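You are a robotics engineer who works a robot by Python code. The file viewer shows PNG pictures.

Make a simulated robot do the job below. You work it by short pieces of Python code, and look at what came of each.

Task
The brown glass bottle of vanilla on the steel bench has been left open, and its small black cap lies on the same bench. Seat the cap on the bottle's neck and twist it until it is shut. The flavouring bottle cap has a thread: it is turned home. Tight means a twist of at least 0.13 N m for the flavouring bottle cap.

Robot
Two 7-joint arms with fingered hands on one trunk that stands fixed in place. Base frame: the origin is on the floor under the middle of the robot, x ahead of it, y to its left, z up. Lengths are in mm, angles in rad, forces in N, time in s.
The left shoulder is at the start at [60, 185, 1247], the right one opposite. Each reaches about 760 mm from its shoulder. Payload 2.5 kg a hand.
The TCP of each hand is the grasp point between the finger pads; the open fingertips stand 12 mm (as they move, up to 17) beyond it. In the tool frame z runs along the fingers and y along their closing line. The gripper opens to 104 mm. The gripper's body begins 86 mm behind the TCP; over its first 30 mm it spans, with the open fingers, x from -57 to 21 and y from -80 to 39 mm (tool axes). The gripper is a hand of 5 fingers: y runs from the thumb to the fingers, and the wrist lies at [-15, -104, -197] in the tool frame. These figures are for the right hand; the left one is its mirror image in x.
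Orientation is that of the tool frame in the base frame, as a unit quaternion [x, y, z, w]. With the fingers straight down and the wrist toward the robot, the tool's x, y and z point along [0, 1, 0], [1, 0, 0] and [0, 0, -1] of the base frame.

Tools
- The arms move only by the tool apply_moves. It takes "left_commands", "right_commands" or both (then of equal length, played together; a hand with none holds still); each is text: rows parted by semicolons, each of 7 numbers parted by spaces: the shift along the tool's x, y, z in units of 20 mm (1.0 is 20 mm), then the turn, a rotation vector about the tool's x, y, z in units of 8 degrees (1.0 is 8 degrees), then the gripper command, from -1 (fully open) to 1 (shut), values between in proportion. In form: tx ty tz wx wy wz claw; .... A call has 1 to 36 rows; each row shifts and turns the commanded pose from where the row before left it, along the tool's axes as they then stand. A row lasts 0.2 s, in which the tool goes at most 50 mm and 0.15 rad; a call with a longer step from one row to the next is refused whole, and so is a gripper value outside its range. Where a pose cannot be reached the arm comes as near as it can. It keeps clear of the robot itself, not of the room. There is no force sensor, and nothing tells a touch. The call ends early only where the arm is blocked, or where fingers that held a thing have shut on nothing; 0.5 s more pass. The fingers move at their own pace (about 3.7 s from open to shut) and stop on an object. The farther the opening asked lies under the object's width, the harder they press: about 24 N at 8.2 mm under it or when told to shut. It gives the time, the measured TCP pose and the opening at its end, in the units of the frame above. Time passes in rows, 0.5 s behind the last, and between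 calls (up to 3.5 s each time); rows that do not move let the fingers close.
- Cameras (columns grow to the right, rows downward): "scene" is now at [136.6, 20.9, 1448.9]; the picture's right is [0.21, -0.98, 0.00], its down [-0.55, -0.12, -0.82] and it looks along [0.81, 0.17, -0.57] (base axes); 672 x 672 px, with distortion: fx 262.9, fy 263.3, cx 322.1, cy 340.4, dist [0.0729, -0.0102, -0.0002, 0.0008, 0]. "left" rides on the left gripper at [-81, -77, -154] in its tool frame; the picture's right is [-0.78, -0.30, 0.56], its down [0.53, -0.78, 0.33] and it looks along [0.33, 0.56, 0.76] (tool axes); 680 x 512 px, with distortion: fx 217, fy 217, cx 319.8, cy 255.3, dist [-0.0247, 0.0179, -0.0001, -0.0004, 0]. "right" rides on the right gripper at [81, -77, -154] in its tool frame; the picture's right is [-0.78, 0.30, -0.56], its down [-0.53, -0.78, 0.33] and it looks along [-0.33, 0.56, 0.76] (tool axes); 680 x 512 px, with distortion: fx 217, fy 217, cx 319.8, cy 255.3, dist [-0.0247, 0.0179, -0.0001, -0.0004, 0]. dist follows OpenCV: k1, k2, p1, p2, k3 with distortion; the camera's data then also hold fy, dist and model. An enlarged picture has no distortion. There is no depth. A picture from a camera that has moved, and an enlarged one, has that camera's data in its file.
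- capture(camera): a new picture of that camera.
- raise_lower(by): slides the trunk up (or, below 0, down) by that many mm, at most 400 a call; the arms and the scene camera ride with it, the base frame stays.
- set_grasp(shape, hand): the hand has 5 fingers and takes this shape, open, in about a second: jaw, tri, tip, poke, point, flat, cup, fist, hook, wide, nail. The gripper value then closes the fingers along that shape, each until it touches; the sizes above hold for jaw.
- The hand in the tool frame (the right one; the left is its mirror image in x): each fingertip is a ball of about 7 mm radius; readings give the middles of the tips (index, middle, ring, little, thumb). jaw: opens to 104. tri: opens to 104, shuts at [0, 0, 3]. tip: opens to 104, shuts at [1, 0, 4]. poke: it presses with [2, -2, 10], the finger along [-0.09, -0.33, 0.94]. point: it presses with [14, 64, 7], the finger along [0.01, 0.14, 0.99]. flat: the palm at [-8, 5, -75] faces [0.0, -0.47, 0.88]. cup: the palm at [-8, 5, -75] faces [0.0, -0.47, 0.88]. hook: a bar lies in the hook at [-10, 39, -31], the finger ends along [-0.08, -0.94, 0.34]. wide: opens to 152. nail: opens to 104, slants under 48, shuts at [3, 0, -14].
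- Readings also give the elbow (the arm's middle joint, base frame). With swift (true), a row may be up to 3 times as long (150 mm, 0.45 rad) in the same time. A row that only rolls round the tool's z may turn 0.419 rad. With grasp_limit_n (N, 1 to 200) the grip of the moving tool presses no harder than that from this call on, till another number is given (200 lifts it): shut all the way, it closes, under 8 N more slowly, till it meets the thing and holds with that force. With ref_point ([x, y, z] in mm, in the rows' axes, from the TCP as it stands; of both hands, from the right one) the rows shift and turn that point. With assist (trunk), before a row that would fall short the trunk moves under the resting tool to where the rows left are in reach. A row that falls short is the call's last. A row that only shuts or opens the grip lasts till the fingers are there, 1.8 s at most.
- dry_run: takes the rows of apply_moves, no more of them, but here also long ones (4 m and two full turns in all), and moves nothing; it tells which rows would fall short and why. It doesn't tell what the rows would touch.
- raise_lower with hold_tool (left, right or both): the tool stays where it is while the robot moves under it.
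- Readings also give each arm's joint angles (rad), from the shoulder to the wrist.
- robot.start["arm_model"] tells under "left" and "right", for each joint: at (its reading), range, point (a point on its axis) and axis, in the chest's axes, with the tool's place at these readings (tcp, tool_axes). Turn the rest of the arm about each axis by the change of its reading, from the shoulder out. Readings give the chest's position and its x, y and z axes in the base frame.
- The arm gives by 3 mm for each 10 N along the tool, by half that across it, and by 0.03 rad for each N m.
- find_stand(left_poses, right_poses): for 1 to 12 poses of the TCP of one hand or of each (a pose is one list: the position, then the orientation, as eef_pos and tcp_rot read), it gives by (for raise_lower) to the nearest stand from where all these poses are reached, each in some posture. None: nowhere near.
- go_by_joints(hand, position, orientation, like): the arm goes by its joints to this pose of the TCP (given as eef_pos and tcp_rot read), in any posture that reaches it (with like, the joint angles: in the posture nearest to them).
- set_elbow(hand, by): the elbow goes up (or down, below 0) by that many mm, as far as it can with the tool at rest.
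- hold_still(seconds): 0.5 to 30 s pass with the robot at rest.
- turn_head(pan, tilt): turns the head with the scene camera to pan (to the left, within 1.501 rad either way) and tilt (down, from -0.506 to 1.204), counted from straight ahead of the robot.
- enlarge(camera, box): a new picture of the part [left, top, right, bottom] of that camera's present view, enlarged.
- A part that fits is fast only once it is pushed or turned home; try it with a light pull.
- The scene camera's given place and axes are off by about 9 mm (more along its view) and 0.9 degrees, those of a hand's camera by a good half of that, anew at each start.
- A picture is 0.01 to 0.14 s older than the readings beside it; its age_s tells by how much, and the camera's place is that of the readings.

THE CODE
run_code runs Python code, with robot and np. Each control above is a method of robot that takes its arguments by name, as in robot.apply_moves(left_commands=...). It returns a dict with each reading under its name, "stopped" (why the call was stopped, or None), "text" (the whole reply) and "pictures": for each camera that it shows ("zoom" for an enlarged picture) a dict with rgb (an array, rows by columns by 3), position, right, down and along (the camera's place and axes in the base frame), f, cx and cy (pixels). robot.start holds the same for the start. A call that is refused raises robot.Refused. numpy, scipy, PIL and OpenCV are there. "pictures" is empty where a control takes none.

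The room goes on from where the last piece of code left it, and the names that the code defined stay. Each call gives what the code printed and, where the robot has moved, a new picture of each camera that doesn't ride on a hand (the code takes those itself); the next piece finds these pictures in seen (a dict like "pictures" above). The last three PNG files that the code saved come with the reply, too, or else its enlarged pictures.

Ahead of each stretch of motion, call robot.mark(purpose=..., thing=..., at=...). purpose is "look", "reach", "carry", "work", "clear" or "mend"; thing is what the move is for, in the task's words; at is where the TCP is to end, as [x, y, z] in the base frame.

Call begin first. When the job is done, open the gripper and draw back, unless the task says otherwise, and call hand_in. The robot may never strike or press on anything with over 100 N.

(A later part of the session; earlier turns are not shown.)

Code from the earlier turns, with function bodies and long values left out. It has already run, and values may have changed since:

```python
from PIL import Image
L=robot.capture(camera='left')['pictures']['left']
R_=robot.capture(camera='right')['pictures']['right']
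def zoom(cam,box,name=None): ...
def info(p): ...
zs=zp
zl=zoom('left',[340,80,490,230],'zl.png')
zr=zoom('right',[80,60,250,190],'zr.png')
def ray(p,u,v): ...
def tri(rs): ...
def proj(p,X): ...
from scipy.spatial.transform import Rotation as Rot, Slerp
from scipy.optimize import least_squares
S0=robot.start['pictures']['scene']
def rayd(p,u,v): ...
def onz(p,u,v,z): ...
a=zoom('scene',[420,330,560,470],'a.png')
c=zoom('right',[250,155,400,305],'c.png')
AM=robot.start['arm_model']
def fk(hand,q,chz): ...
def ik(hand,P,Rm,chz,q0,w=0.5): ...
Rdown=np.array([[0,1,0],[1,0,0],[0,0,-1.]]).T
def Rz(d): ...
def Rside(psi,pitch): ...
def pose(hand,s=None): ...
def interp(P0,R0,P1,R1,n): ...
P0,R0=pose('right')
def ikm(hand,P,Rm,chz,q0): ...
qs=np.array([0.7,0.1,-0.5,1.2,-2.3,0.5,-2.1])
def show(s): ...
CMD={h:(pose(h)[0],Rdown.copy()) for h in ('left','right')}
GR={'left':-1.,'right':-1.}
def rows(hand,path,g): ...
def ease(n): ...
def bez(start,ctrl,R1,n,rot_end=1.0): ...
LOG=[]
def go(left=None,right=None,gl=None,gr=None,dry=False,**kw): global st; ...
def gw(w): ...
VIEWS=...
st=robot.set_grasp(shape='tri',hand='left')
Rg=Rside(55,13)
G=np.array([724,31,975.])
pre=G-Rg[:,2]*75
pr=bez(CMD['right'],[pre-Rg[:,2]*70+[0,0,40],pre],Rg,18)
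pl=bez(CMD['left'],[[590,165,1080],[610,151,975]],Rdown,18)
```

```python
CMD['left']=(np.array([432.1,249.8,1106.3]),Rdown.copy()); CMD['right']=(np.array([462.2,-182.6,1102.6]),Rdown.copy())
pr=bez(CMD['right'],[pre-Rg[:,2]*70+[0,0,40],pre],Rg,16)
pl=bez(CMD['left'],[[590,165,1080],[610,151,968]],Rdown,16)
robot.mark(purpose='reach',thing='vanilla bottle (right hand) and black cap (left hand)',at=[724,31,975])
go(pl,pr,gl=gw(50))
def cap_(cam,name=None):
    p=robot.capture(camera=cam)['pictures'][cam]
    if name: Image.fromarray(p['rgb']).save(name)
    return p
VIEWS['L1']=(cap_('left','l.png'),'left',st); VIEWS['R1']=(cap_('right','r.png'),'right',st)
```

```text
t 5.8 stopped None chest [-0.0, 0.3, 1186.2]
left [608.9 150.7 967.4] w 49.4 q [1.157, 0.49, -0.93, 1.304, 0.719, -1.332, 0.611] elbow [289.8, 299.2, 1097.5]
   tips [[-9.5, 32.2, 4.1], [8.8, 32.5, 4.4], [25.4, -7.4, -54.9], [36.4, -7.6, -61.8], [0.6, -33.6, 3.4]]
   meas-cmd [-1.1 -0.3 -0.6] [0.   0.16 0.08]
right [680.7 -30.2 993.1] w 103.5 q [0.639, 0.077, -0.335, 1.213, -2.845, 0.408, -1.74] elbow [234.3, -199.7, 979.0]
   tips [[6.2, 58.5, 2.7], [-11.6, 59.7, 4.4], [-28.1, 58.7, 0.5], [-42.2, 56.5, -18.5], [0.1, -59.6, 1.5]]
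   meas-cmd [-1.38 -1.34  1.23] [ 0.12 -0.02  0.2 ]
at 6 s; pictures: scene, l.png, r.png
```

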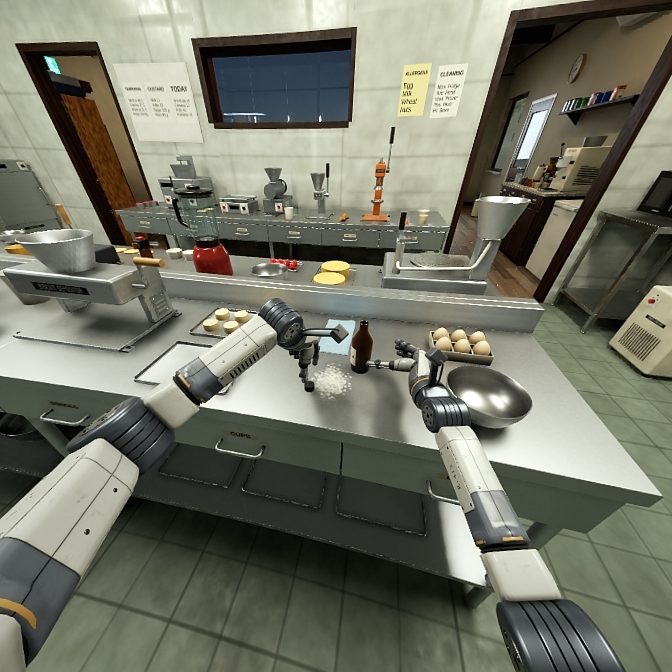

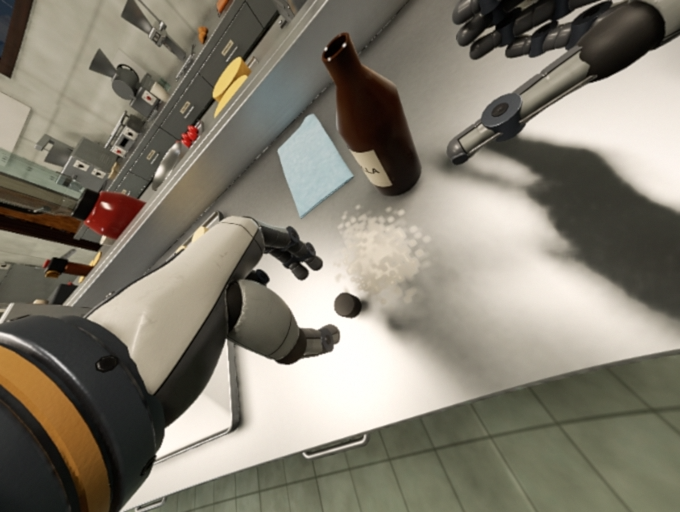

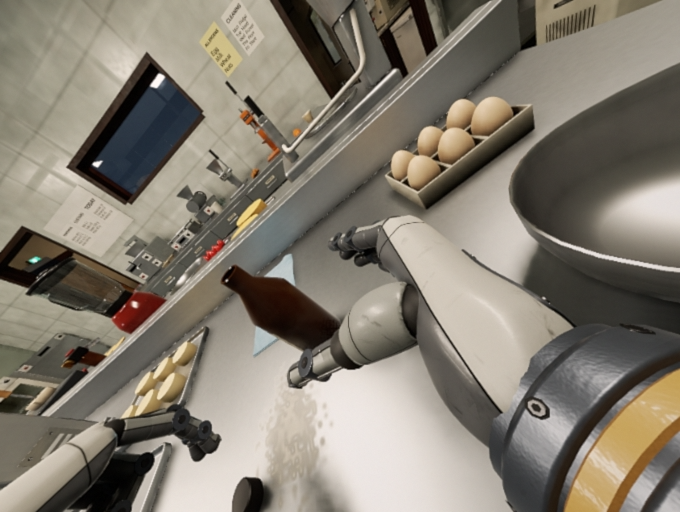

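```python
VIEWS['l1b']=(zoom('left',[240,20,510,225],'a.png'),'left',st)
VIEWS['l1c']=(zoom('left',[250,230,420,360],'b.png'),'left',st)
VIEWS['r1b']=(zoom('right',[190,240,370,375],'c.png'),'right',st)
```

```text
at 6 s; pictures: a.png, b.png, c.png
```

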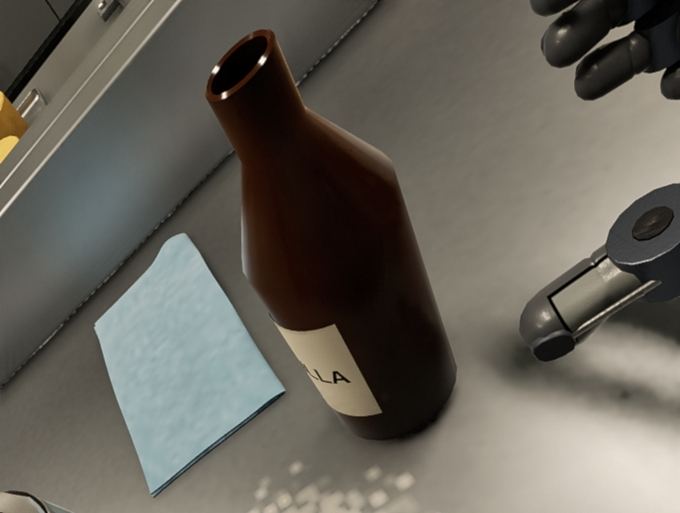

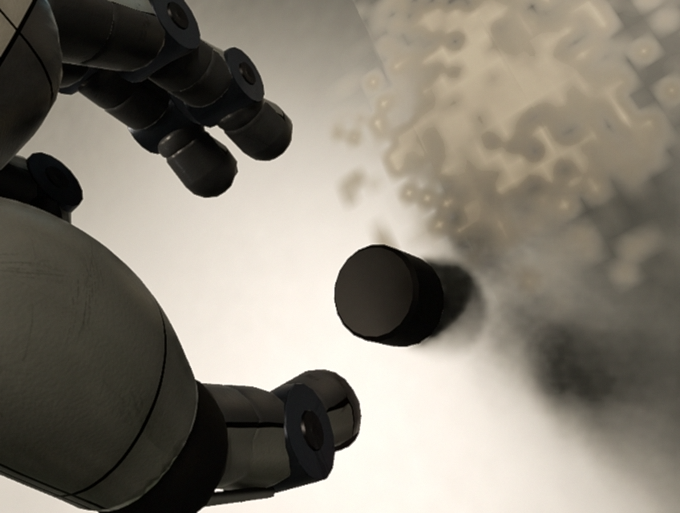

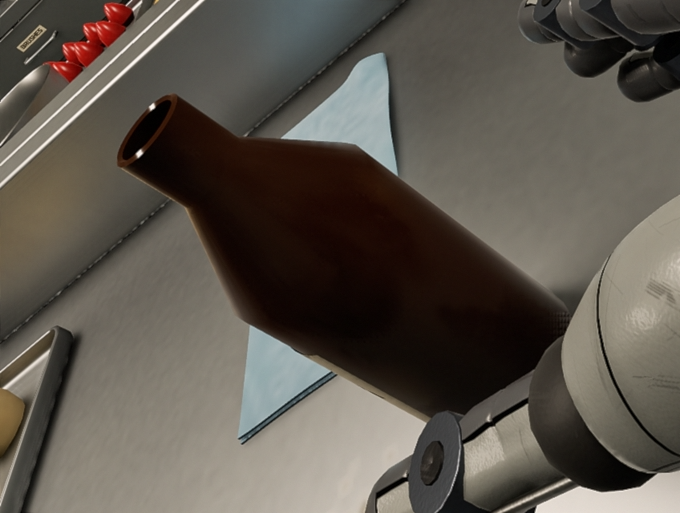

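```python
VIEWS['r1c']=(zoom('right',[150,400,300,512],'a.png'),'right',st)
VIEWS['r1e']=(zoom('right',[375,90,545,218],'b.png'),'right',st)
VIEWS['s1']=(zoom('scene',[290,295,420,425],'c.png'),'scene',st)
```

```text
at 6 s; pictures: a.png, b.png, c.png
```

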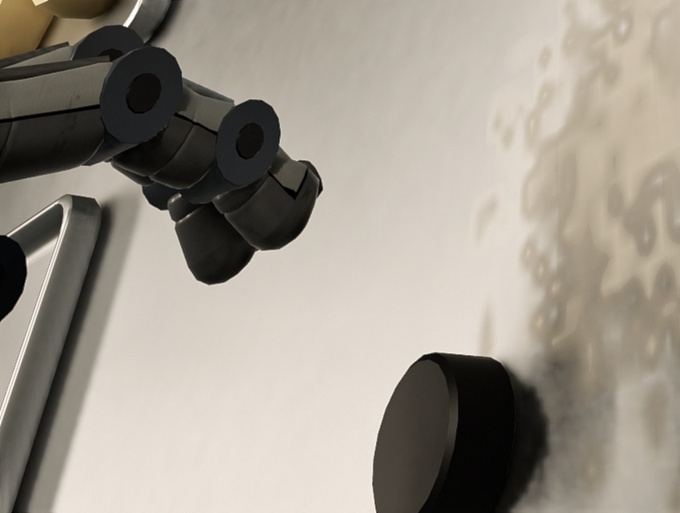

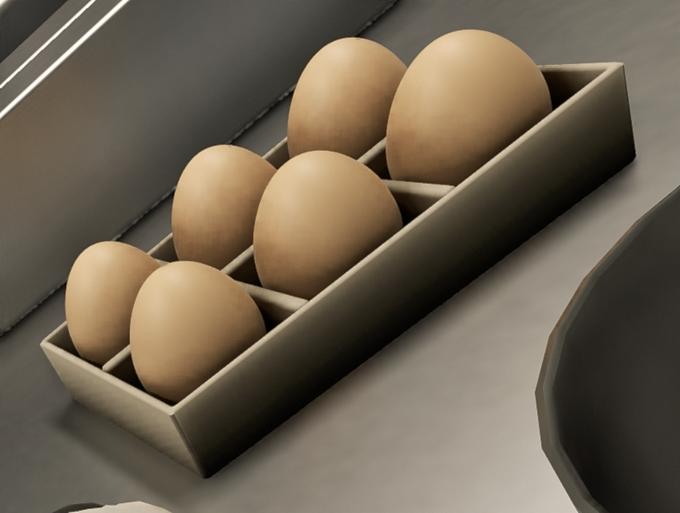

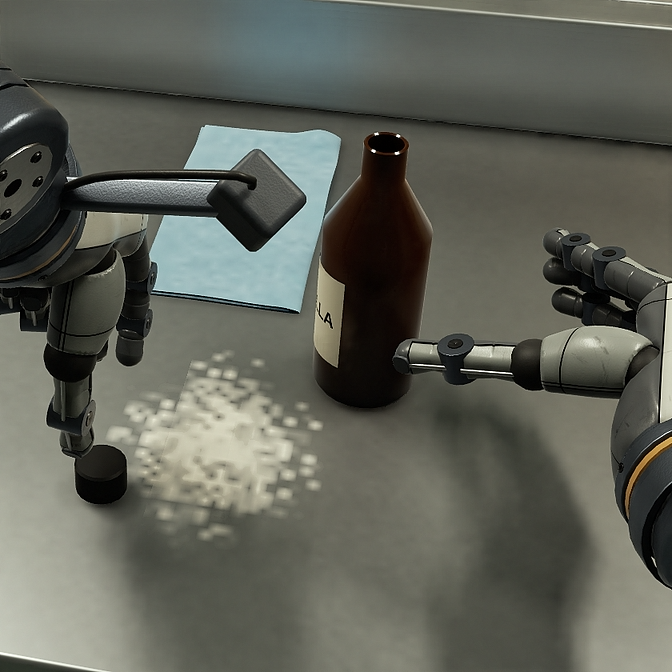

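```python
OBS={'mouth':{'s0':(495,134),'l0':(311,47),'r0':(575.5,161),'l1b':(240,66),'r1b':(147.5,130.5),'s1':(386,143.5)},
'cap':{'s0':(180.5,484),'l0':(282,471),'r0':(72,326),'l1c':(374,291),'s1':(100,462)},
'cNL':{'s0':(217,276),'l0':(155,347),'r0':(304,161),'l1b':(151,492),'r1b':(239,438)},
'cNR':{'s0':(401,302),'l0':(274,259),'l1b':(285,391),'s1':(299,311)},
'cFL':{'s0':(294,79),'l0':(69,215),'r0':(531,43),'l1b':(95,326),'s1':(204,125)},
'labT':{'s0':(449,286),'l0':(346,196),'l1b':(335,324),'s1':(344,285)},
'labB':{'s0':(442,374),'l0':(365,263),'l1b':(382,413),'s1':(337,369)},
'eNLb':{'a':(55,211),'c':(261,144),'l0e':(283,349),'r1e':(205,478)},
'eNLt':{'a':(66,175),'c':(282,122),'l0e':(288,258),'r1e':(172,412)},
'eFLt':{'a':(49,80),'c':(322,43),'l0e':(93,192),'r1e':(41,345)},
'eNRb':{'a':(314,246),'c':(405,256),'r1e':(636,156)}}
TIPS=[('l1c','left',0,(263,130)),('l1c','left',1,(207,166)),('r1c','left',0,(275,207)),('r1c','left',1,(215,245)),('l1b','right',4,(547,328)),('s1','right',4,(409,358)),('s1','right',0,(556,242)),('s1','left',0,(129,352))]
CI={'left':0,'right':1,'scene':2}
def corr(p,m,e=None):
    A=np.stack([p['right'],p['down'],p['along']],1); u,_,vt=np.linalg.svd(A); A=u@vt
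    pos=p['position']+A@m[:3]; A=A@Rot.from_rotvec(np.radians(m[3:6])).as_matrix()
    if e is not None:
        pos=pos+e[:3]; A=Rot.from_rotvec(np.radians(e[3:6])).as_matrix()@A
    q=dict(p); q.update(position=pos,right=A[:,0],down=A[:,1],along=A[:,2]); return q
def BA(usetips=True):
    names=list(OBS); used=sorted({v for o in OBS.values() for v in o}|{t[0] for t in TIPS})
    keys=sorted({(VIEWS[v][1],VIEWS[v][2]['clock']) for v in used})
    X0=np.array([tri([ray(VIEWS[v][0],*uv) for v,uv in OBS[n].items()])[0] for n in names])
    def un(x):
        M=x[:18].reshape(3,6); E=x[18:18+6*len(keys)].reshape(-1,6); X=x[18+6*len(keys):].reshape(-1,3)
        C={v:corr(VIEWS[v][0],M[CI[VIEWS[v][1]]],E[keys.index((VIEWS[v][1],VIEWS[v][2]['clock']))]) for v in used}
        return M,E,X,C
    def f(x):
        M,E,X,C=un(x)
        r=[(M/np.array([[3.5]*3+[.35]*3]*2+[[7]*3+[.6]*3])).ravel(),(E/np.array([.6]*3+[.1]*3)).ravel()]
        for n,P in zip(names,X):
            for v,uv in OBS[n].items(): r.append((proj(C[v],P)-uv)/1.2)
        if usetips:
          for v,h,i,uv in TIPS:
            s=VIEWS[v][2]; P,Rm=pose(h,s); T=P+Rm@np.array(s[h+'_fingertips'][i])
            r.append((proj(C[v],T)-uv)/(1.5*C[v]['f']/((T-C[v]['position'])@C[v]['along'])))
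        return np.concatenate(r)
    s=least_squares(f,np.r_[np.zeros(18+6*len(keys)),X0.ravel()],loss='soft_l1')
    M,E,X,C=un(s.x); sd=np.sqrt(np.diag(np.linalg.inv(s.jac.T@s.jac)))
    print('rms',np.sqrt(np.mean(s.fun**2)),'max',abs(s.fun).max());print(M)
    for n,P,d in zip(names,X,sd[18+6*len(keys):].reshape(-1,3)): print(n,P,d)
    return M,dict(zip(names,X)),C
BA(False); M,X,C=BA(True)
```

```text
rms 0.49837016677150453 max 1.6997218434428987
[[  3.28  -1.05  -3.16  -0.54  -0.34   0.21]
 [ -2.3   -3.52   0.68  -0.58  -0.1   -0.06]
 [  6.26  -4.68 -11.9   -0.16  -0.12   0.22]]
mouth [ 722.22   31.76 1050.32] [2.95 1.4  1.91]
cap [609.16 152.81 917.33] [2.94 1.93 2.45]
cNL [770.56 173.37 904.03] [3.17 1.92 2.57]
cNR [772.24  74.21 900.24] [4.42 1.73 3.71]
cFL [970.12 170.26 903.19] [4.45 1.99 3.25]
labT [696.05  44.88 980.46] [3.5  1.57 2.7 ]
labB [697.8   44.82 923.26] [3.47 1.69 2.99]
eNLb [ 810.3  -173.94  899.58] [3.86 2.02 3.19]
eNLt [ 810.94 -174.94  930.17] [3.88 1.98 3.03]
eFLt [ 913.24 -173.55  931.24] [4.22 1.91 2.86]
eNRb [ 811.65 -328.12  897.8 ] [3.87 2.83 3.31]
rms 0.5638561857793398 max 1.9443716119518262
[[ 5.6  -3.86 -2.24 -0.68 -0.15 -0.03]
 [-1.17 -5.48  2.93 -0.68  0.1  -0.35]
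 [ 9.55 -5.99 -9.19 -0.34 -0.13 -0.09]]
mouth [ 723.76   29.12 1049.15] [1.42 0.66 0.98]
cap [610.3  148.95 916.05] [1.18 0.98 1.54]
cNL [772.11 170.14 901.71] [1.54 1.15 1.5 ]
cNR [773.53  70.95 898.8 ] [3.52 0.87 3.2 ]
cFL [972.12 167.73 900.03] [3.64 1.45 2.6 ]
labT [697.41  41.79 979.48] [2.34 0.71 2.04]
labB [699.07  41.47 922.35] [2.26 0.76 2.34]
eNLb [ 811.92 -176.52  899.63] [2.76 1.43 2.54]
eNLt [ 812.46 -177.27  930.28] [2.79 1.43 2.37]
eFLt [ 915.18 -175.91  930.7 ] [3.21 1.39 2.28]
eNRb [ 813.76 -330.54  898.56] [2.9  2.34 2.83]
at 6 s; pictures: none, as the robot has not moved
```

```python
from scipy.spatial import ConvexHull
def ring(c,ax,r,n=48):
    ax=np.array(ax,float);ax/=np.linalg.norm(ax); u=np.cross(ax,[0,1,0.]);u/=np.linalg.norm(u);v=np.cross(ax,u)
    t=np.linspace(0,2*np.pi,n,endpoint=False); return np.array(c)+r*(np.outer(np.cos(t),u)+np.outer(np.sin(t),v))
def hulld(P2,pts):
    eq=ConvexHull(P2).equations; return (pts@eq[:,:2].T+eq[:,2]).max(1)
def capmodel(top,ax,r,h):
    ax=np.array(ax,float)/np.linalg.norm(ax); top=np.array(top)
    return np.r_[ring(top,ax,r-1),ring(top-ax,ax,r),ring(top-ax*h,ax,r)]
E={'l1c':[(335,290),(343,262),(372,245),(395,247),(430,263),(443,298),(433,332),(405,346),(368,342),(343,322)],
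   'r1c':[(373,470),(380,425),(400,380),(432,352),(490,357),(510,375),(515,420),(508,480)],
   's1':[(76,465),(75,485),(100,503),(126,488),(126,462),(105,445)],
   's0':[(152,484),(181,463),(209,484),(209,510),(181,530),(153,510)]}
C['s0']=corr(zs,M[2]) if 's0' not in C else C['s0']
def f(x): return np.concatenate([hulld(proj(C[v],capmodel(x[:3],[0,0,1],x[3],x[4])),np.array(p,float))/(3 if v=='r1c' else 1) for v,p in E.items()])
s=least_squares(f,[610,149,916,12.5,16]);print(s.x,s.fun.round(1))
# bottle profile
ax0=X['mouth']
def prof(v,uv):
    o,d=ray(C[v],*uv); t=((ax0-o)[:2]@d[:2])/(d[:2]@d[:2]); p=o+t*d; return round(np.linalg.norm((p-ax0)[:2]),1),round(p[2],1)
print([prof('r1b',uv) for uv in [(177,95),(118,165),(242,138),(187,207),(357,146),(241,318),(565,305),(420,415)]])
print([prof('l1b',uv) for uv in [(273,33),(206,97),(305,108),(238,155),(394,165),(244,275),(455,362),(345,425)]])
```

```text
[610.43 148.93 916.11  13.02  16.57] [-0.5  1.4 -1.  -0.2  0.9 -1.   0.9 -0.3  1.9 -0.7 -0.2  0.1  0.1  0.3  0.5  0.8  0.3  1.4 -1.8  0.3 -1.2 -0.5 -0.4 -0.1 -0.3  0.5 -0.1 -0.5 -0.6 -0.2]
[(np.float64(11.1), np.float64(1048.8)), (np.float64(10.7), np.float64(1049.7)), (np.float64(11.6), np.float64(1028.0)), (np.float64(10.6), np.float64(1028.9)), (np.float64(28.1), np.float64(999.8)), (np.float64(27.6), np.float64(999.2)), (np.float64(27.8), np.float64(896.5)), (np.float64(27.0), np.float64(927.9))]
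[(np.float64(10.6), np.float64(1049.6)), (np.float64(11.2), np.float64(1049.6)), (np.float64(10.8), np.float64(1029.6)), (np.float64(11.0), np.float64(1031.9)), (np.float64(28.2), np.float64(999.9)), (np.float64(28.3), np.float64(1000.5)), (np.float64(28.2), np.float64(902.2)), (np.float64(26.8), np.float64(900.6))]
at 6 s; pictures: none, as the robot has not moved
```

```python
Rg=Rside(58,13); G=np.array([723.8,29.3,975.])+Rg[:,2]*5+[0.8,0.6,-0.6]
pr=bez(CMD['right'],[G],Rg,8)
pl=bez(CMD['left'],[[610.6,149.5,945],[610.6,149.5,914.4]],Rdown,8)
r=go(pl,pr,dry=True)
if r['text'].startswith('every row'):
    robot.mark(purpose='reach',thing='vanilla bottle (right hand) and black cap (left hand)',at=G.tolist())
    go(pl,pr,gl=gw(42),gr=[-1,-1,-1,-1,gw(90),gw(80),gw(80),gw(80)])
    VIEWS['l2c']=(zoom('left',[250,230,420,360],'a.png'),'left',st)
    VIEWS['R2']=(cap_('right','b.png'),'right',st)
    VIEWS['s2']=(zoom('scene',[290,295,420,425],'c.png'),'scene',st)
```

```text
every row is in reach
left fingertips at the last pose, as now bent (base frame): [[642.0, 141.0, 910.0], [642.0, 159.0, 910.0], [603.0, 175.0, 969.0], [602.0, 186.0, 976.0], [577.0, 150.0, 911.0]]
right fingertips at the last pose, as now bent (base frame): [[778.0, 7.0, 978.0], [777.0, 4.0, 961.0], [773.0, -2.0, 945.0], [760.0, -20.0, 935.0], [678.0, 67.0, 972.0]]
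t 7.9 stopped None chest [-0.1, 0.3, 1186.3]
left [610.2 149.1 914.2] w 40.9 q [1.061, 0.473, -0.951, 1.255, 0.656, -1.211, 0.625] elbow [279.6, 295.6, 1072.6]
   tips [[-8.3, 28.2, 3.5], [8.6, 28.3, 4.6], [25.4, -7.4, -54.9], [36.4, -7.6, -61.8], [-0.5, -29.5, 3.0]]
   meas-cmd [-0.4 -0.4 -0.2] [-0.08  0.08  0.08]
right [726.9  34.7 972.6] w 78.0 q [0.953, -0.072, -0.532, 0.574, -2.693, 0.089, -1.77] elbow [289.3, -157.5, 1046.3]
   tips [[6.1, 47.1, 3.8], [-10.8, 47.4, 4.1], [-27.2, 47.6, -0.3], [-43.1, 49.6, -14.3], [0.1, -45.1, 2.7]]
   meas-cmd [-0.28  0.67 -0.68] [ 0.03  0.   -0.2 ]
at 8 s; pictures: scene, a.png, b.png, c.png
```

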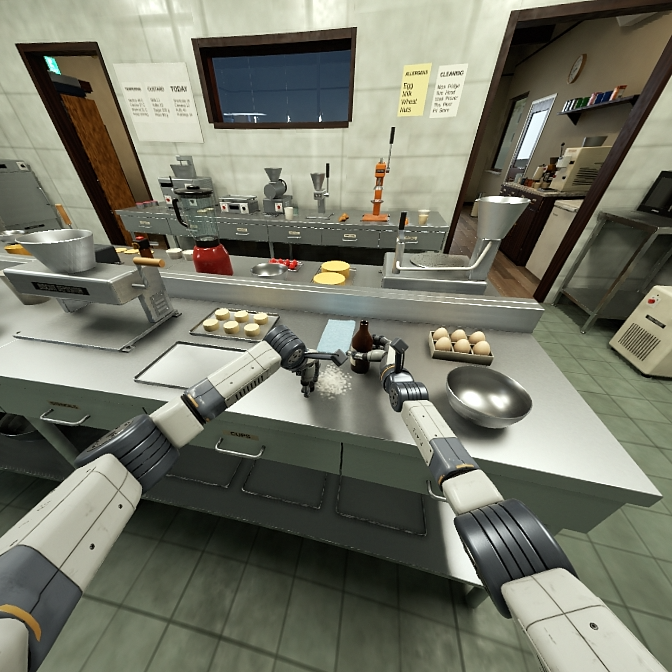

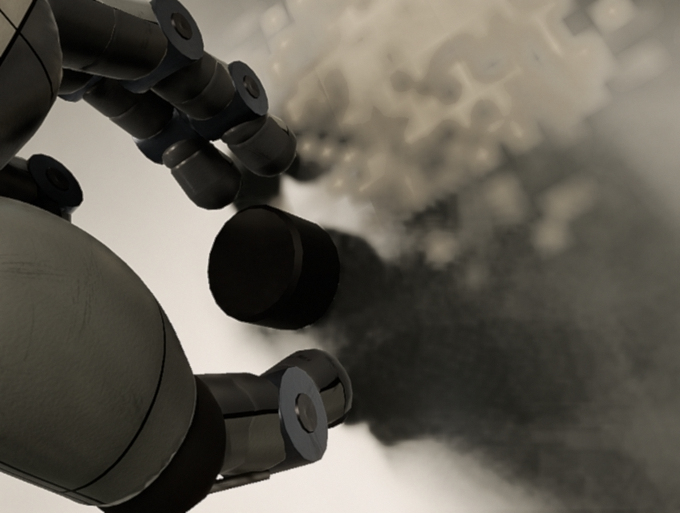

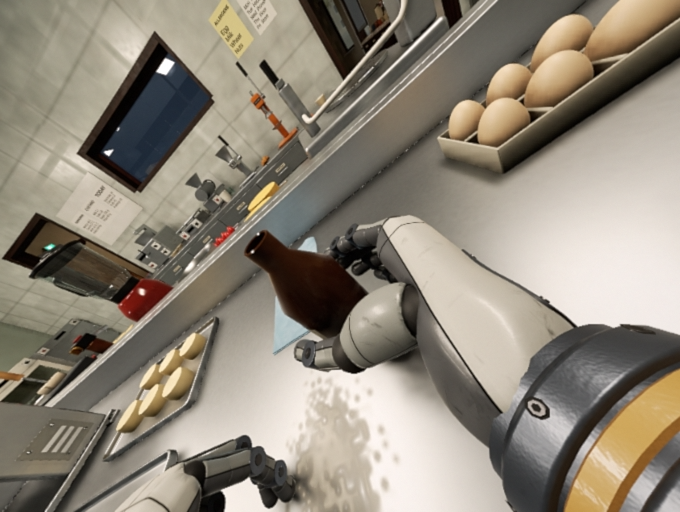

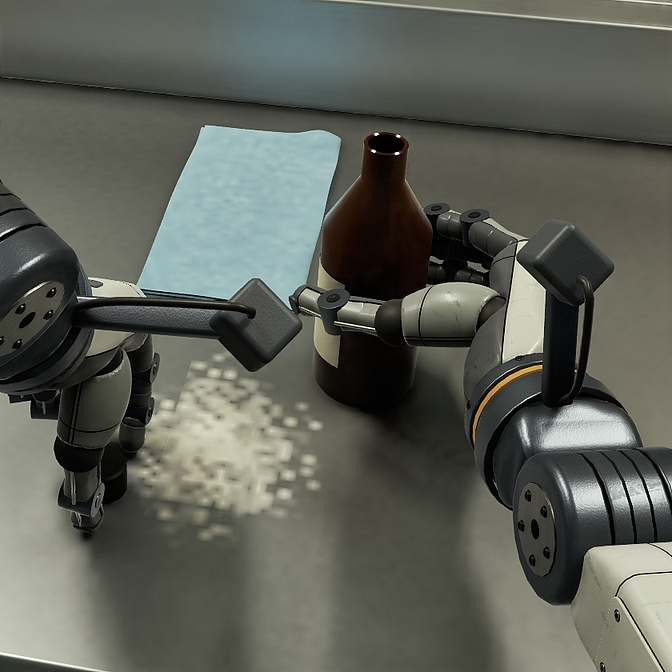

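```python
VIEWS['r2b']=(zoom('right',[220,210,420,361]),'right',st)
VIEWS['L2']=(cap_('left'),'left',st)
robot.mark(purpose='reach',thing='grasp vanilla bottle (right) and black cap (left)',at=G.tolist())
go([CMD['left']]*3,[CMD['right']]*3,gl=[gw(28),gw(16),gw(16)],gr=[gw(60),gw(44),gw(44)],grasp_limit_n=15)
VIEWS['l3c']=(zoom('left',[250,230,420,360],'a.png'),'left',st)
VIEWS['r3b']=(zoom('right',[220,210,420,361],'b.png'),'right',st)
VIEWS['s3']=(zoom('scene',[290,295,420,425],'c.png'),'scene',st)
```

```text
t 10.2 stopped None chest [-0.1, 0.3, 1186.2]
left [610.4 149.  914.6] w 19.8 q [1.063, 0.473, -0.951, 1.255, 0.656, -1.211, 0.625] elbow [282.8, 290.6, 1078.4]
   tips [[-8.5, 16.2, 4.3], [9.1, 16.5, 4.9], [23.9, -6.6, -64.0], [36.1, -6.5, -69.2], [0.8, -15.6, 2.8]]
   meas-cmd [-0.2 -0.5  0.2] [-0.08  0.08  0.08]
right [726.8  34.5 972.3] w 45.0 q [0.951, -0.072, -0.532, 0.576, -2.695, 0.089, -1.77] elbow [289.3, -157.5, 1046.3]
   tips [[6.7, 27.5, 4.2], [-11.2, 30.1, 3.5], [-27.1, 31.8, -0.3], [-42.8, 27.0, -12.2], [-0.9, -32.4, 3.5]]
   meas-cmd [-0.38  0.47 -0.98] [-0.   -0.12 -0.3 ]
at 10 s; pictures: scene, a.png, b.png, c.png
```

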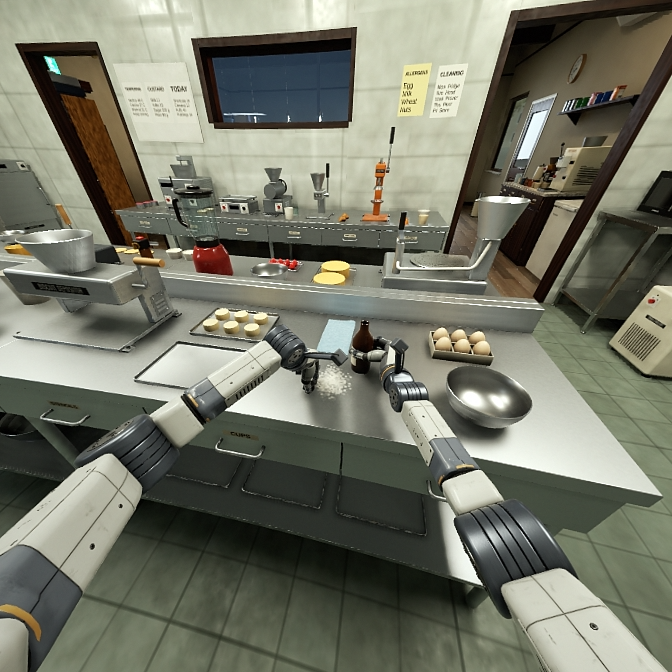

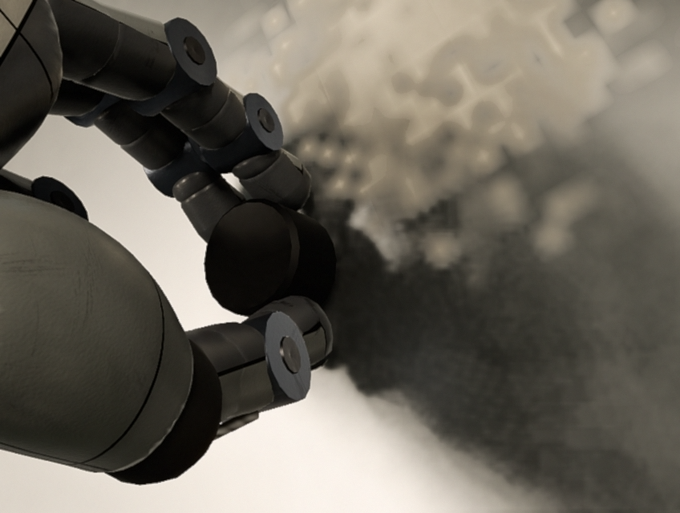

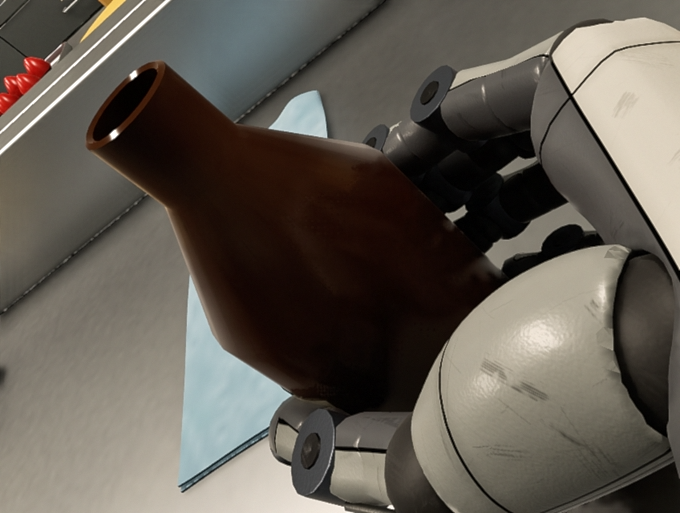

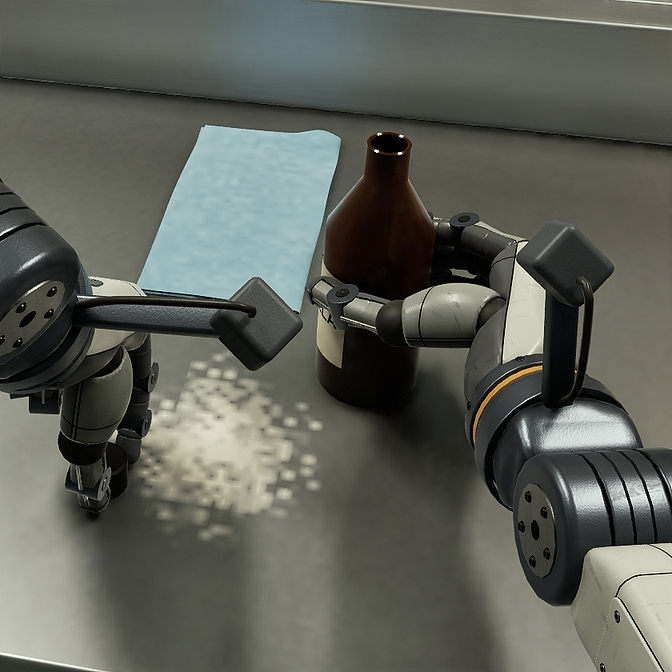

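```python
HOME_R=CMD['right']; B0=np.array([724.6,28.2,975.]); B1=np.array([552,52,974.5])
Rn=Rz(20)@CMD['right'][1]; Pn=B1+Rz(20)@(CMD['right'][0]-B0)
N=20
P0=CMD['right'][0]
pr=[CMD['right']]*2+bez(CMD['right'],[P0+[0,0,22],P0+[0,0,18],Pn+[0,0,18],Pn+[0,0,22],Pn],Rn,N-2)
Q0=CMD['left'][0]
pl=bez(CMD['left'],[Q0+[0,0,190],[600,150,1130],[560,70,1120],[552,52,1085]],Rz(45)@Rdown,N)
for (p,rl),(q,rr) in zip(pl,pr):
    cl=p+rl@[-81,-77,-154]; cr=q+rr@[81,-77,-154]
    print(p.round(),q.round(),cl.round(),cr.round(),round(np.linalg.norm(cl-cr)))
r=go(pl,pr,gl=1,gr=1,dry=True)
```

```text
[611. 149. 931.] [727.  34. 973.] [ 535.   67. 1085.] [ 592.  -37. 1087.] 119
[610. 149. 952.] [727.  34. 973.] [ 537.   65. 1106.] [ 592.  -37. 1087.] 118
[610. 149. 976.] [727.  34. 976.] [ 539.   63. 1130.] [ 593.  -38. 1089.] 121
[ 609.  149. 1002.] [727.  34. 979.] [ 541.   60. 1156.] [ 593.  -40. 1093.] 129
[ 608.  148. 1026.] [725.  34. 982.] [ 544.   56. 1180.] [ 593.  -42. 1096.] 138
[ 606.  146. 1049.] [722.  35. 985.] [ 546.   51. 1203.] [ 591.  -44. 1099.] 148
[ 603.  142. 1068.] [714.  36. 988.] [ 548.   45. 1222.] [ 585.  -45. 1101.] 156
[ 600.  138. 1084.] [702.  38. 989.] [ 549.   38. 1238.] [ 575.  -47. 1103.] 162
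[ 595.  132. 1096.] [685.  40. 990.] [ 550.   29. 1250.] [ 559.  -47. 1104.] 165
[ 590.  124. 1105.] [664.  43. 991.] [ 550.   19. 1259.] [ 540.  -47. 1105.] 168
[ 585.  115. 1110.] [640.  46. 991.] [ 550.    8. 1264.] [ 519.  -47. 1105.] 171
[ 579.  105. 1112.] [616.  49. 991.] [ 550.   -3. 1266.] [ 498.  -47. 1104.] 175
[ 573.   94. 1112.] [595.  52. 990.] [ 550.  -15. 1266.] [ 479.  -47. 1104.] 179
[ 568.   84. 1109.] [578.  55. 989.] [ 549.  -26. 1263.] [ 464.  -47. 1103.] 183
[ 563.   75. 1106.] [565.  57. 987.] [ 550.  -36. 1260.] [ 454.  -48. 1101.] 186
[ 559.   68. 1101.] [558.  58. 985.] [ 550.  -44. 1255.] [ 449.  -49. 1098.] 187
[ 556.   61. 1097.] [554.  58. 982.] [ 551.  -50. 1251.] [ 447.  -51. 1095.] 187
[ 554.   57. 1092.] [553.  58. 979.] [ 552.  -55. 1246.] [ 448.  -52. 1092.] 186
[ 553.   54. 1088.] [552.  58. 975.] [ 554.  -58. 1242.] [ 449.  -54. 1089.] 186
[ 552.   52. 1085.] [552.  58. 973.] [ 555.  -60. 1239.] [ 450.  -55. 1086.] 185
every row is in reach
left fingertips at the last pose, as now bent (base frame): [[569.0, 57.0, 1081.0], [557.0, 71.0, 1081.0], [529.0, 64.0, 1149.0], [521.0, 73.0, 1155.0], [540.0, 41.0, 1082.0]]
right fingertips at the last pose, as now bent (base frame): [[581.0, 58.0, 977.0], [582.0, 54.0, 961.0], [582.0, 46.0, 946.0], [574.0, 32.0, 933.0], [521.0, 68.0, 972.0]]
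at 10 s; pictures: scene
```

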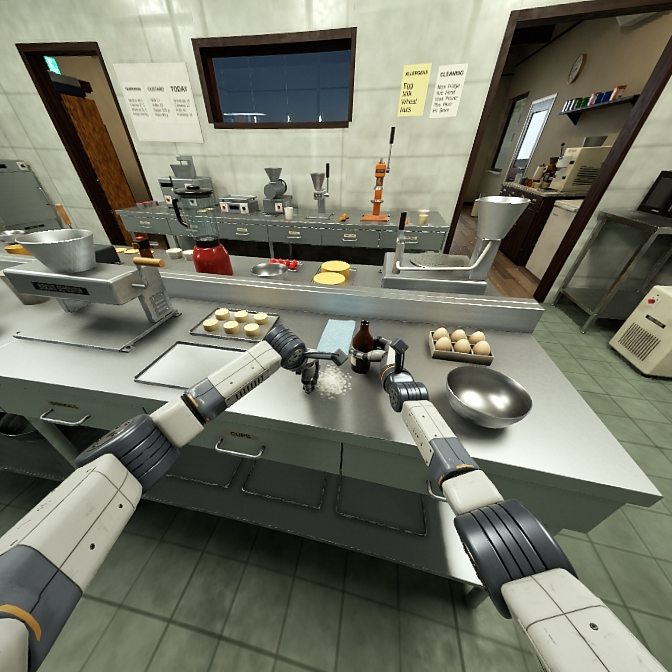

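```python
robot.mark(purpose='carry',thing='black cap to the bottle neck, vanilla bottle into reach',at=[552,52,1085])
go(pl,pr,gl=1,gr=1,grasp_limit_n=16)
VIEWS['l4c']=(zoom('left',[250,230,420,360],'a.png'),'left',st)
VIEWS['r4b']=(zoom('right',[180,180,420,361],'b.png'),'right',st)
VIEWS['s4']=(zoom('scene',[280,290,420,430],'c.png'),'scene',st)
```

```text
t 14.6 stopped None chest [-0.7, 0.8, 1184.6]
left [ 550.9   50.9 1084.6] w 19.3 q [1.587, 0.101, -1.204, 1.187, 0.749, -2.011, 1.573] elbow [332.4, 194.2, 1198.1]
   tips [[-8.1, 15.9, 4.4], [9.1, 16.5, 4.9], [25.4, -4.5, -65.0], [37.1, -5.9, -71.3], [0.8, -15.6, 2.8]]
   meas-cmd [-1.1 -1.1 -0.4] [ 0.    0.   -0.18]
right [552.8  58.4 972.3] w 44.0 q [0.538, 0.365, -0.738, 1.585, -2.522, 0.365, -1.707] elbow [201.0, -269.5, 972.4]
   tips [[6.7, 27.5, 4.2], [-10.5, 28.3, 4.5], [-28.9, 31.2, -0.2], [-43.0, 26.0, -11.8], [-0.1, -30.8, 3.4]]
   meas-cmd [ 0.37  0.04 -0.48] [-0.02  0.24 -0.16]
at 15 s; pictures: scene, a.png, b.png, c.png
```

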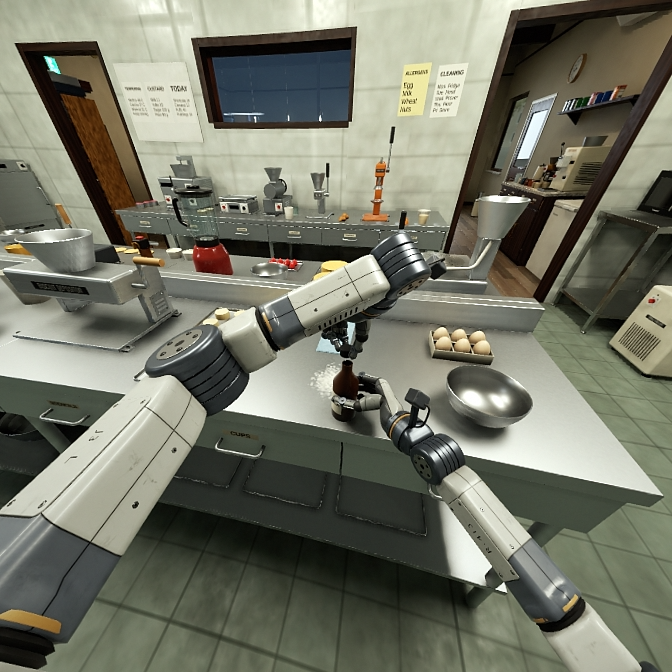

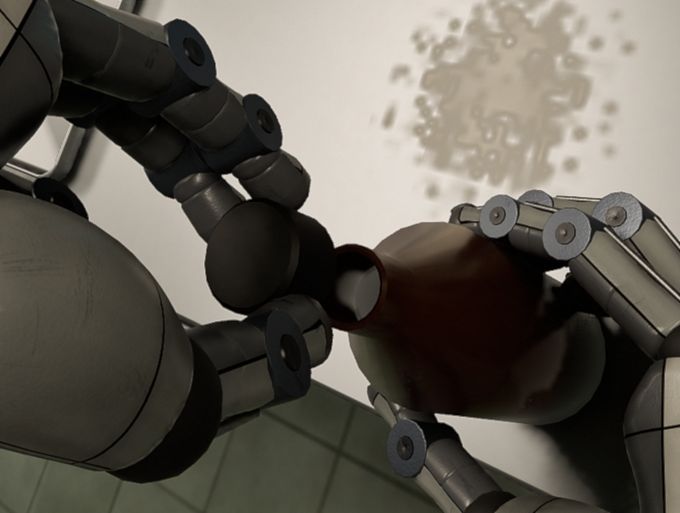

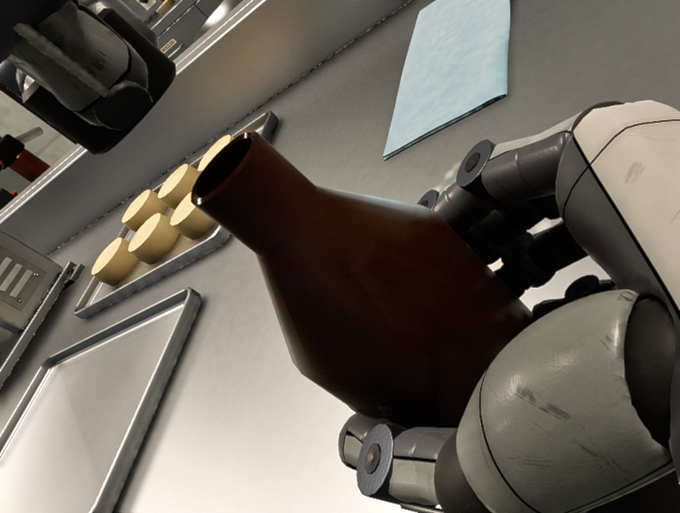

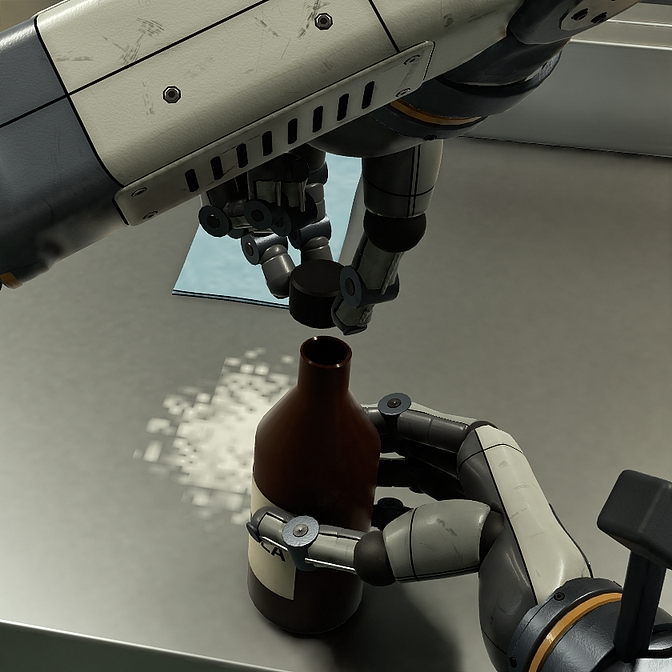

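```python
def gam(p,name,g=0.55):
    Image.fromarray((255*(p['rgb']/255.)**g).astype('uint8')).save(name)
VIEWS['l4z']=(zoom('left',[290,262,370,322]),'left',st)
VIEWS['r4z']=(zoom('right',[165,175,295,273]),'right',st)
VIEWS['s4z']=(zoom('scene',[322,332,372,382]),'scene',st)
for k,n in (('l4z','a.png'),('r4z','b.png'),('s4z','c.png')): gam(VIEWS[k][0],n); print(info(VIEWS[k][0]))
```

```text
{'position': [555.3, -60.4, 1239.0], 'right': [0.3368, -0.7588, -0.5574], 'down': [-0.9284, -0.1689, -0.331], 'along': [0.1571, 0.6289, -0.7614], 'f': 1839.1, 'cx': 252.9, 'cy': -55.7, 'age_s': 0.106}
{'position': [449.8, -54.7, 1087.6], 'right': [0.1365, -0.7634, -0.6313], 'down': [-0.717, 0.3636, -0.5947], 'along': [0.6835, 0.5339, -0.4978], 'f': 1124.9, 'cx': 808.6, 'cy': 420.1, 'age_s': 0.12}
{'position': [136.7, 20.9, 1387.1], 'right': [0.2113, -0.9774, 0.0], 'down': [-0.5546, -0.1198, -0.8235], 'along': [0.8049, 0.174, -0.5674], 'f': 3541.4, 'cx': 1.4, 'cy': 112.9, 'age_s': 0.125}
at 15 s; pictures: a.png, b.png, c.png
```

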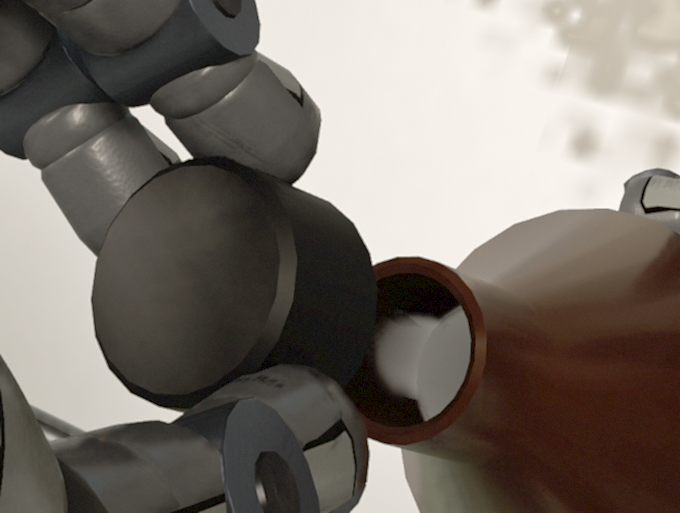

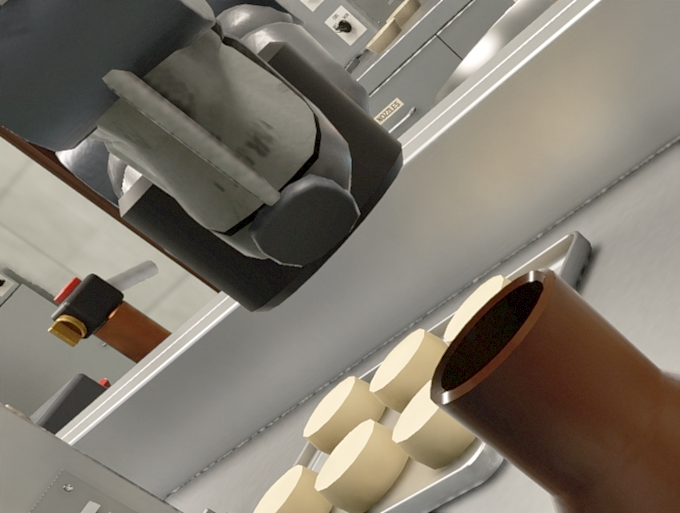

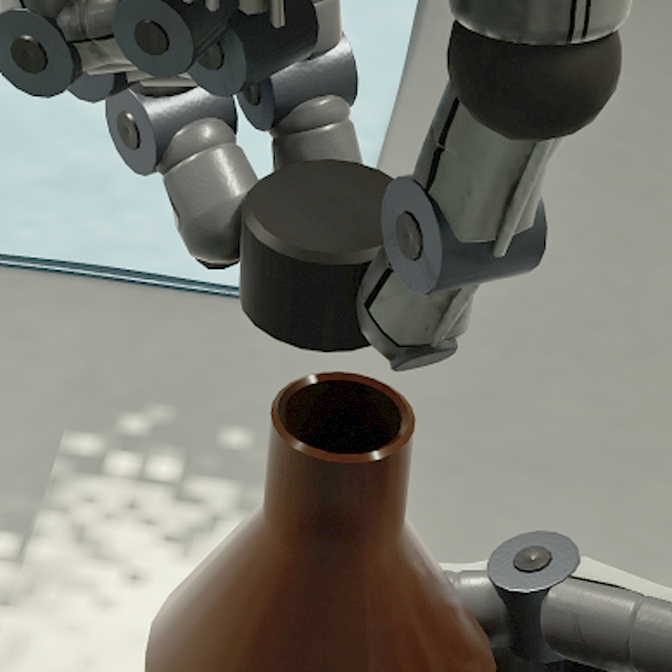

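```python
EC={'l4z':[(92,300),(99,255),(130,198),(165,168),(215,156),(330,203),(357,228),(374,268),(377,310),(108,365),(135,394),(175,409)],
'r4z':[(120,215),(180,260),(245,308),(262,311),(290,295),(370,210),(398,175),(402,150),(345,95),(286,42)],
's4z':[(241,215),(240,260),(240,298),(262,330),(295,346),(325,351),(355,348),(260,180),(295,164),(330,159),(365,165)]}
EM={'l4z':[(378,263),(412,257),(452,270),(478,305),(487,345),(476,392),(445,432),(403,445),(370,437)],
's4z':[(271,412),(285,386),(335,372),(385,382),(414,420),(400,447),(350,463),(295,448)],
'r4z':[(431,390),(445,352),(480,310),(520,277),(548,270)]}
EN={'r4z':[(610,325),(655,367),(480,440),(540,490)],'s4z':[(268,460),(265,500),(410,470),(406,510)]}
EB={'s4':[(255,440),(251,500),(248,585),(270,622),(305,635),(345,622),(362,595),(378,470),(372,515)],'r4b':[(305,372),(350,407),(445,222),(490,270),(525,308)],'l4c':[(400,228),(440,222),(352,350),(365,385),(480,418),(530,422),(580,405),(604,360)]}
def cam(v,off=None):
    return corr(VIEWS[v][0],M[CI[VIEWS[v][1]]],None if off is None else np.r_[off[CI[VIEWS[v][1]]],0,0,0])
def un(a,b): v=np.array([np.radians(a),np.radians(b),1]);return v/np.linalg.norm(v)
def capm(top,ax,r,h): return np.r_[ring(top,ax,r-1.1),ring(top-ax*1.1,ax,r),ring(top-ax*(h-.5),ax,r),ring(top-ax*h,ax,r-.5)]
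def f(x):
    ct,ca,mt,ma=x[:3],un(*x[3:5]),x[5:8],un(*x[8:10]); r,h,rn,rb=x[10:14]; off=x[14:].reshape(3,3)
    mo=np.r_[ring(mt,ma,rn-.6),ring(mt-.6*ma,ma,rn)]
    out=[off.ravel()/1.5,(x[10:14]-[13,16.5,11,28])/.5]
    for EE,mod,sg in ((EC,capm(ct,ca,r,h),2),(EM,mo,2),(EN,np.r_[mo,ring(mt-25*ma,ma,rn)],2),(EB,np.r_[ring(mt-50*ma,ma,rb),ring(mt-148*ma,ma,rb),ring(mt-150*ma,ma,rb-2)],2)):
        for v,p in EE.items(): out.append(hulld(proj(cam(v,off),mod),np.array(p,float))/sg)
    return np.concatenate(out)
s=least_squares(f,np.r_[552,52,1087,0,0,552,52,1049,0,0,13,16.5,11,28,np.zeros(9)],loss='soft_l1')
x=s.x;print('cap top',x[:3],'tilt',x[3:5],'bottom',x[:3]-un(*x[3:5])*x[11]);print('mouth',x[5:8],'tilt',x[8:10],x[10:14],x[14:]);print(np.sqrt(np.mean(s.fun**2)),np.sqrt(np.diag(np.linalg.inv(s.jac.T@s.jac))))
FIT4=x.copy()
```

```text
cap top [ 552.93   52.14 1088.81] tilt [ 0.22 -0.64] bottom [ 552.86   52.34 1071.49]
mouth [ 552.75   48.52 1050.3 ] tilt [ 0.65 -1.01] [12.98 17.33 10.96 27.91] [-0.73 -0.39  1.34  0.2   0.83 -0.34  0.48 -0.36 -0.75]
0.6172637800062603 [1.2  1.08 1.19 1.08 1.1  1.19 1.06 1.28 0.2  0.17 0.11 0.29 0.08 0.22 1.2  1.   1.22 1.05 1.04 1.18 1.33 1.02 1.26]
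at 15 s; pictures: none, as the robot has not moved
```

```python
P=CMD['left'][0]+[-0.1,-3.8,-18.5]
robot.mark(purpose='carry',thing='black cap onto the bottle neck',at=(P-[0,0,15]).tolist())
go(bez(CMD['left'],[P+[0,0,8],P],CMD['left'][1],4))
def three(tag):
    VIEWS['l'+tag]=(zoom('left',[290,262,370,322]),'left',st)
    VIEWS['r'+tag]=(zoom('right',[190,190,320,288]),'right',st)
    VIEWS['s'+tag]=(zoom('scene',[322,338,372,388]),'scene',st)
    for k,n in (('l','a.png'),('r','b.png'),('s','c.png')): gam(VIEWS[k+tag][0],n)
three('5')
```

```text
t 15.7 stopped None chest [0.1, -0.6, 1184.1]
left [ 551.7   47.4 1067.7] w 18.9 q [1.625, 0.122, -1.337, 1.197, 0.866, -1.937, 1.653] elbow [330.3, 198.8, 1205.7]
   tips [[-8.1, 15.9, 4.4], [9.1, 16.5, 4.9], [25.4, -4.5, -65.0], [37.1, -5.9, -71.3], [0.8, -15.6, 2.8]]
   meas-cmd [-0.2 -0.8  1.2] [-0.04 -0.11 -0.18]
right [552.7  58.  972.1] w 43.3 q [0.538, 0.365, -0.737, 1.587, -2.524, 0.37, -1.707] elbow [204.6, -268.8, 973.3]
   tips [[4.7, 28.0, 4.1], [-10.5, 28.3, 4.5], [-27.2, 31.1, -0.6], [-42.2, 27.3, -11.8], [-1.3, -30.7, 3.1]]
   meas-cmd [ 0.27 -0.36 -0.68] [-0.15  0.13 -0.14]
at 16 s; pictures: scene, a.png, b.png, c.png
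```

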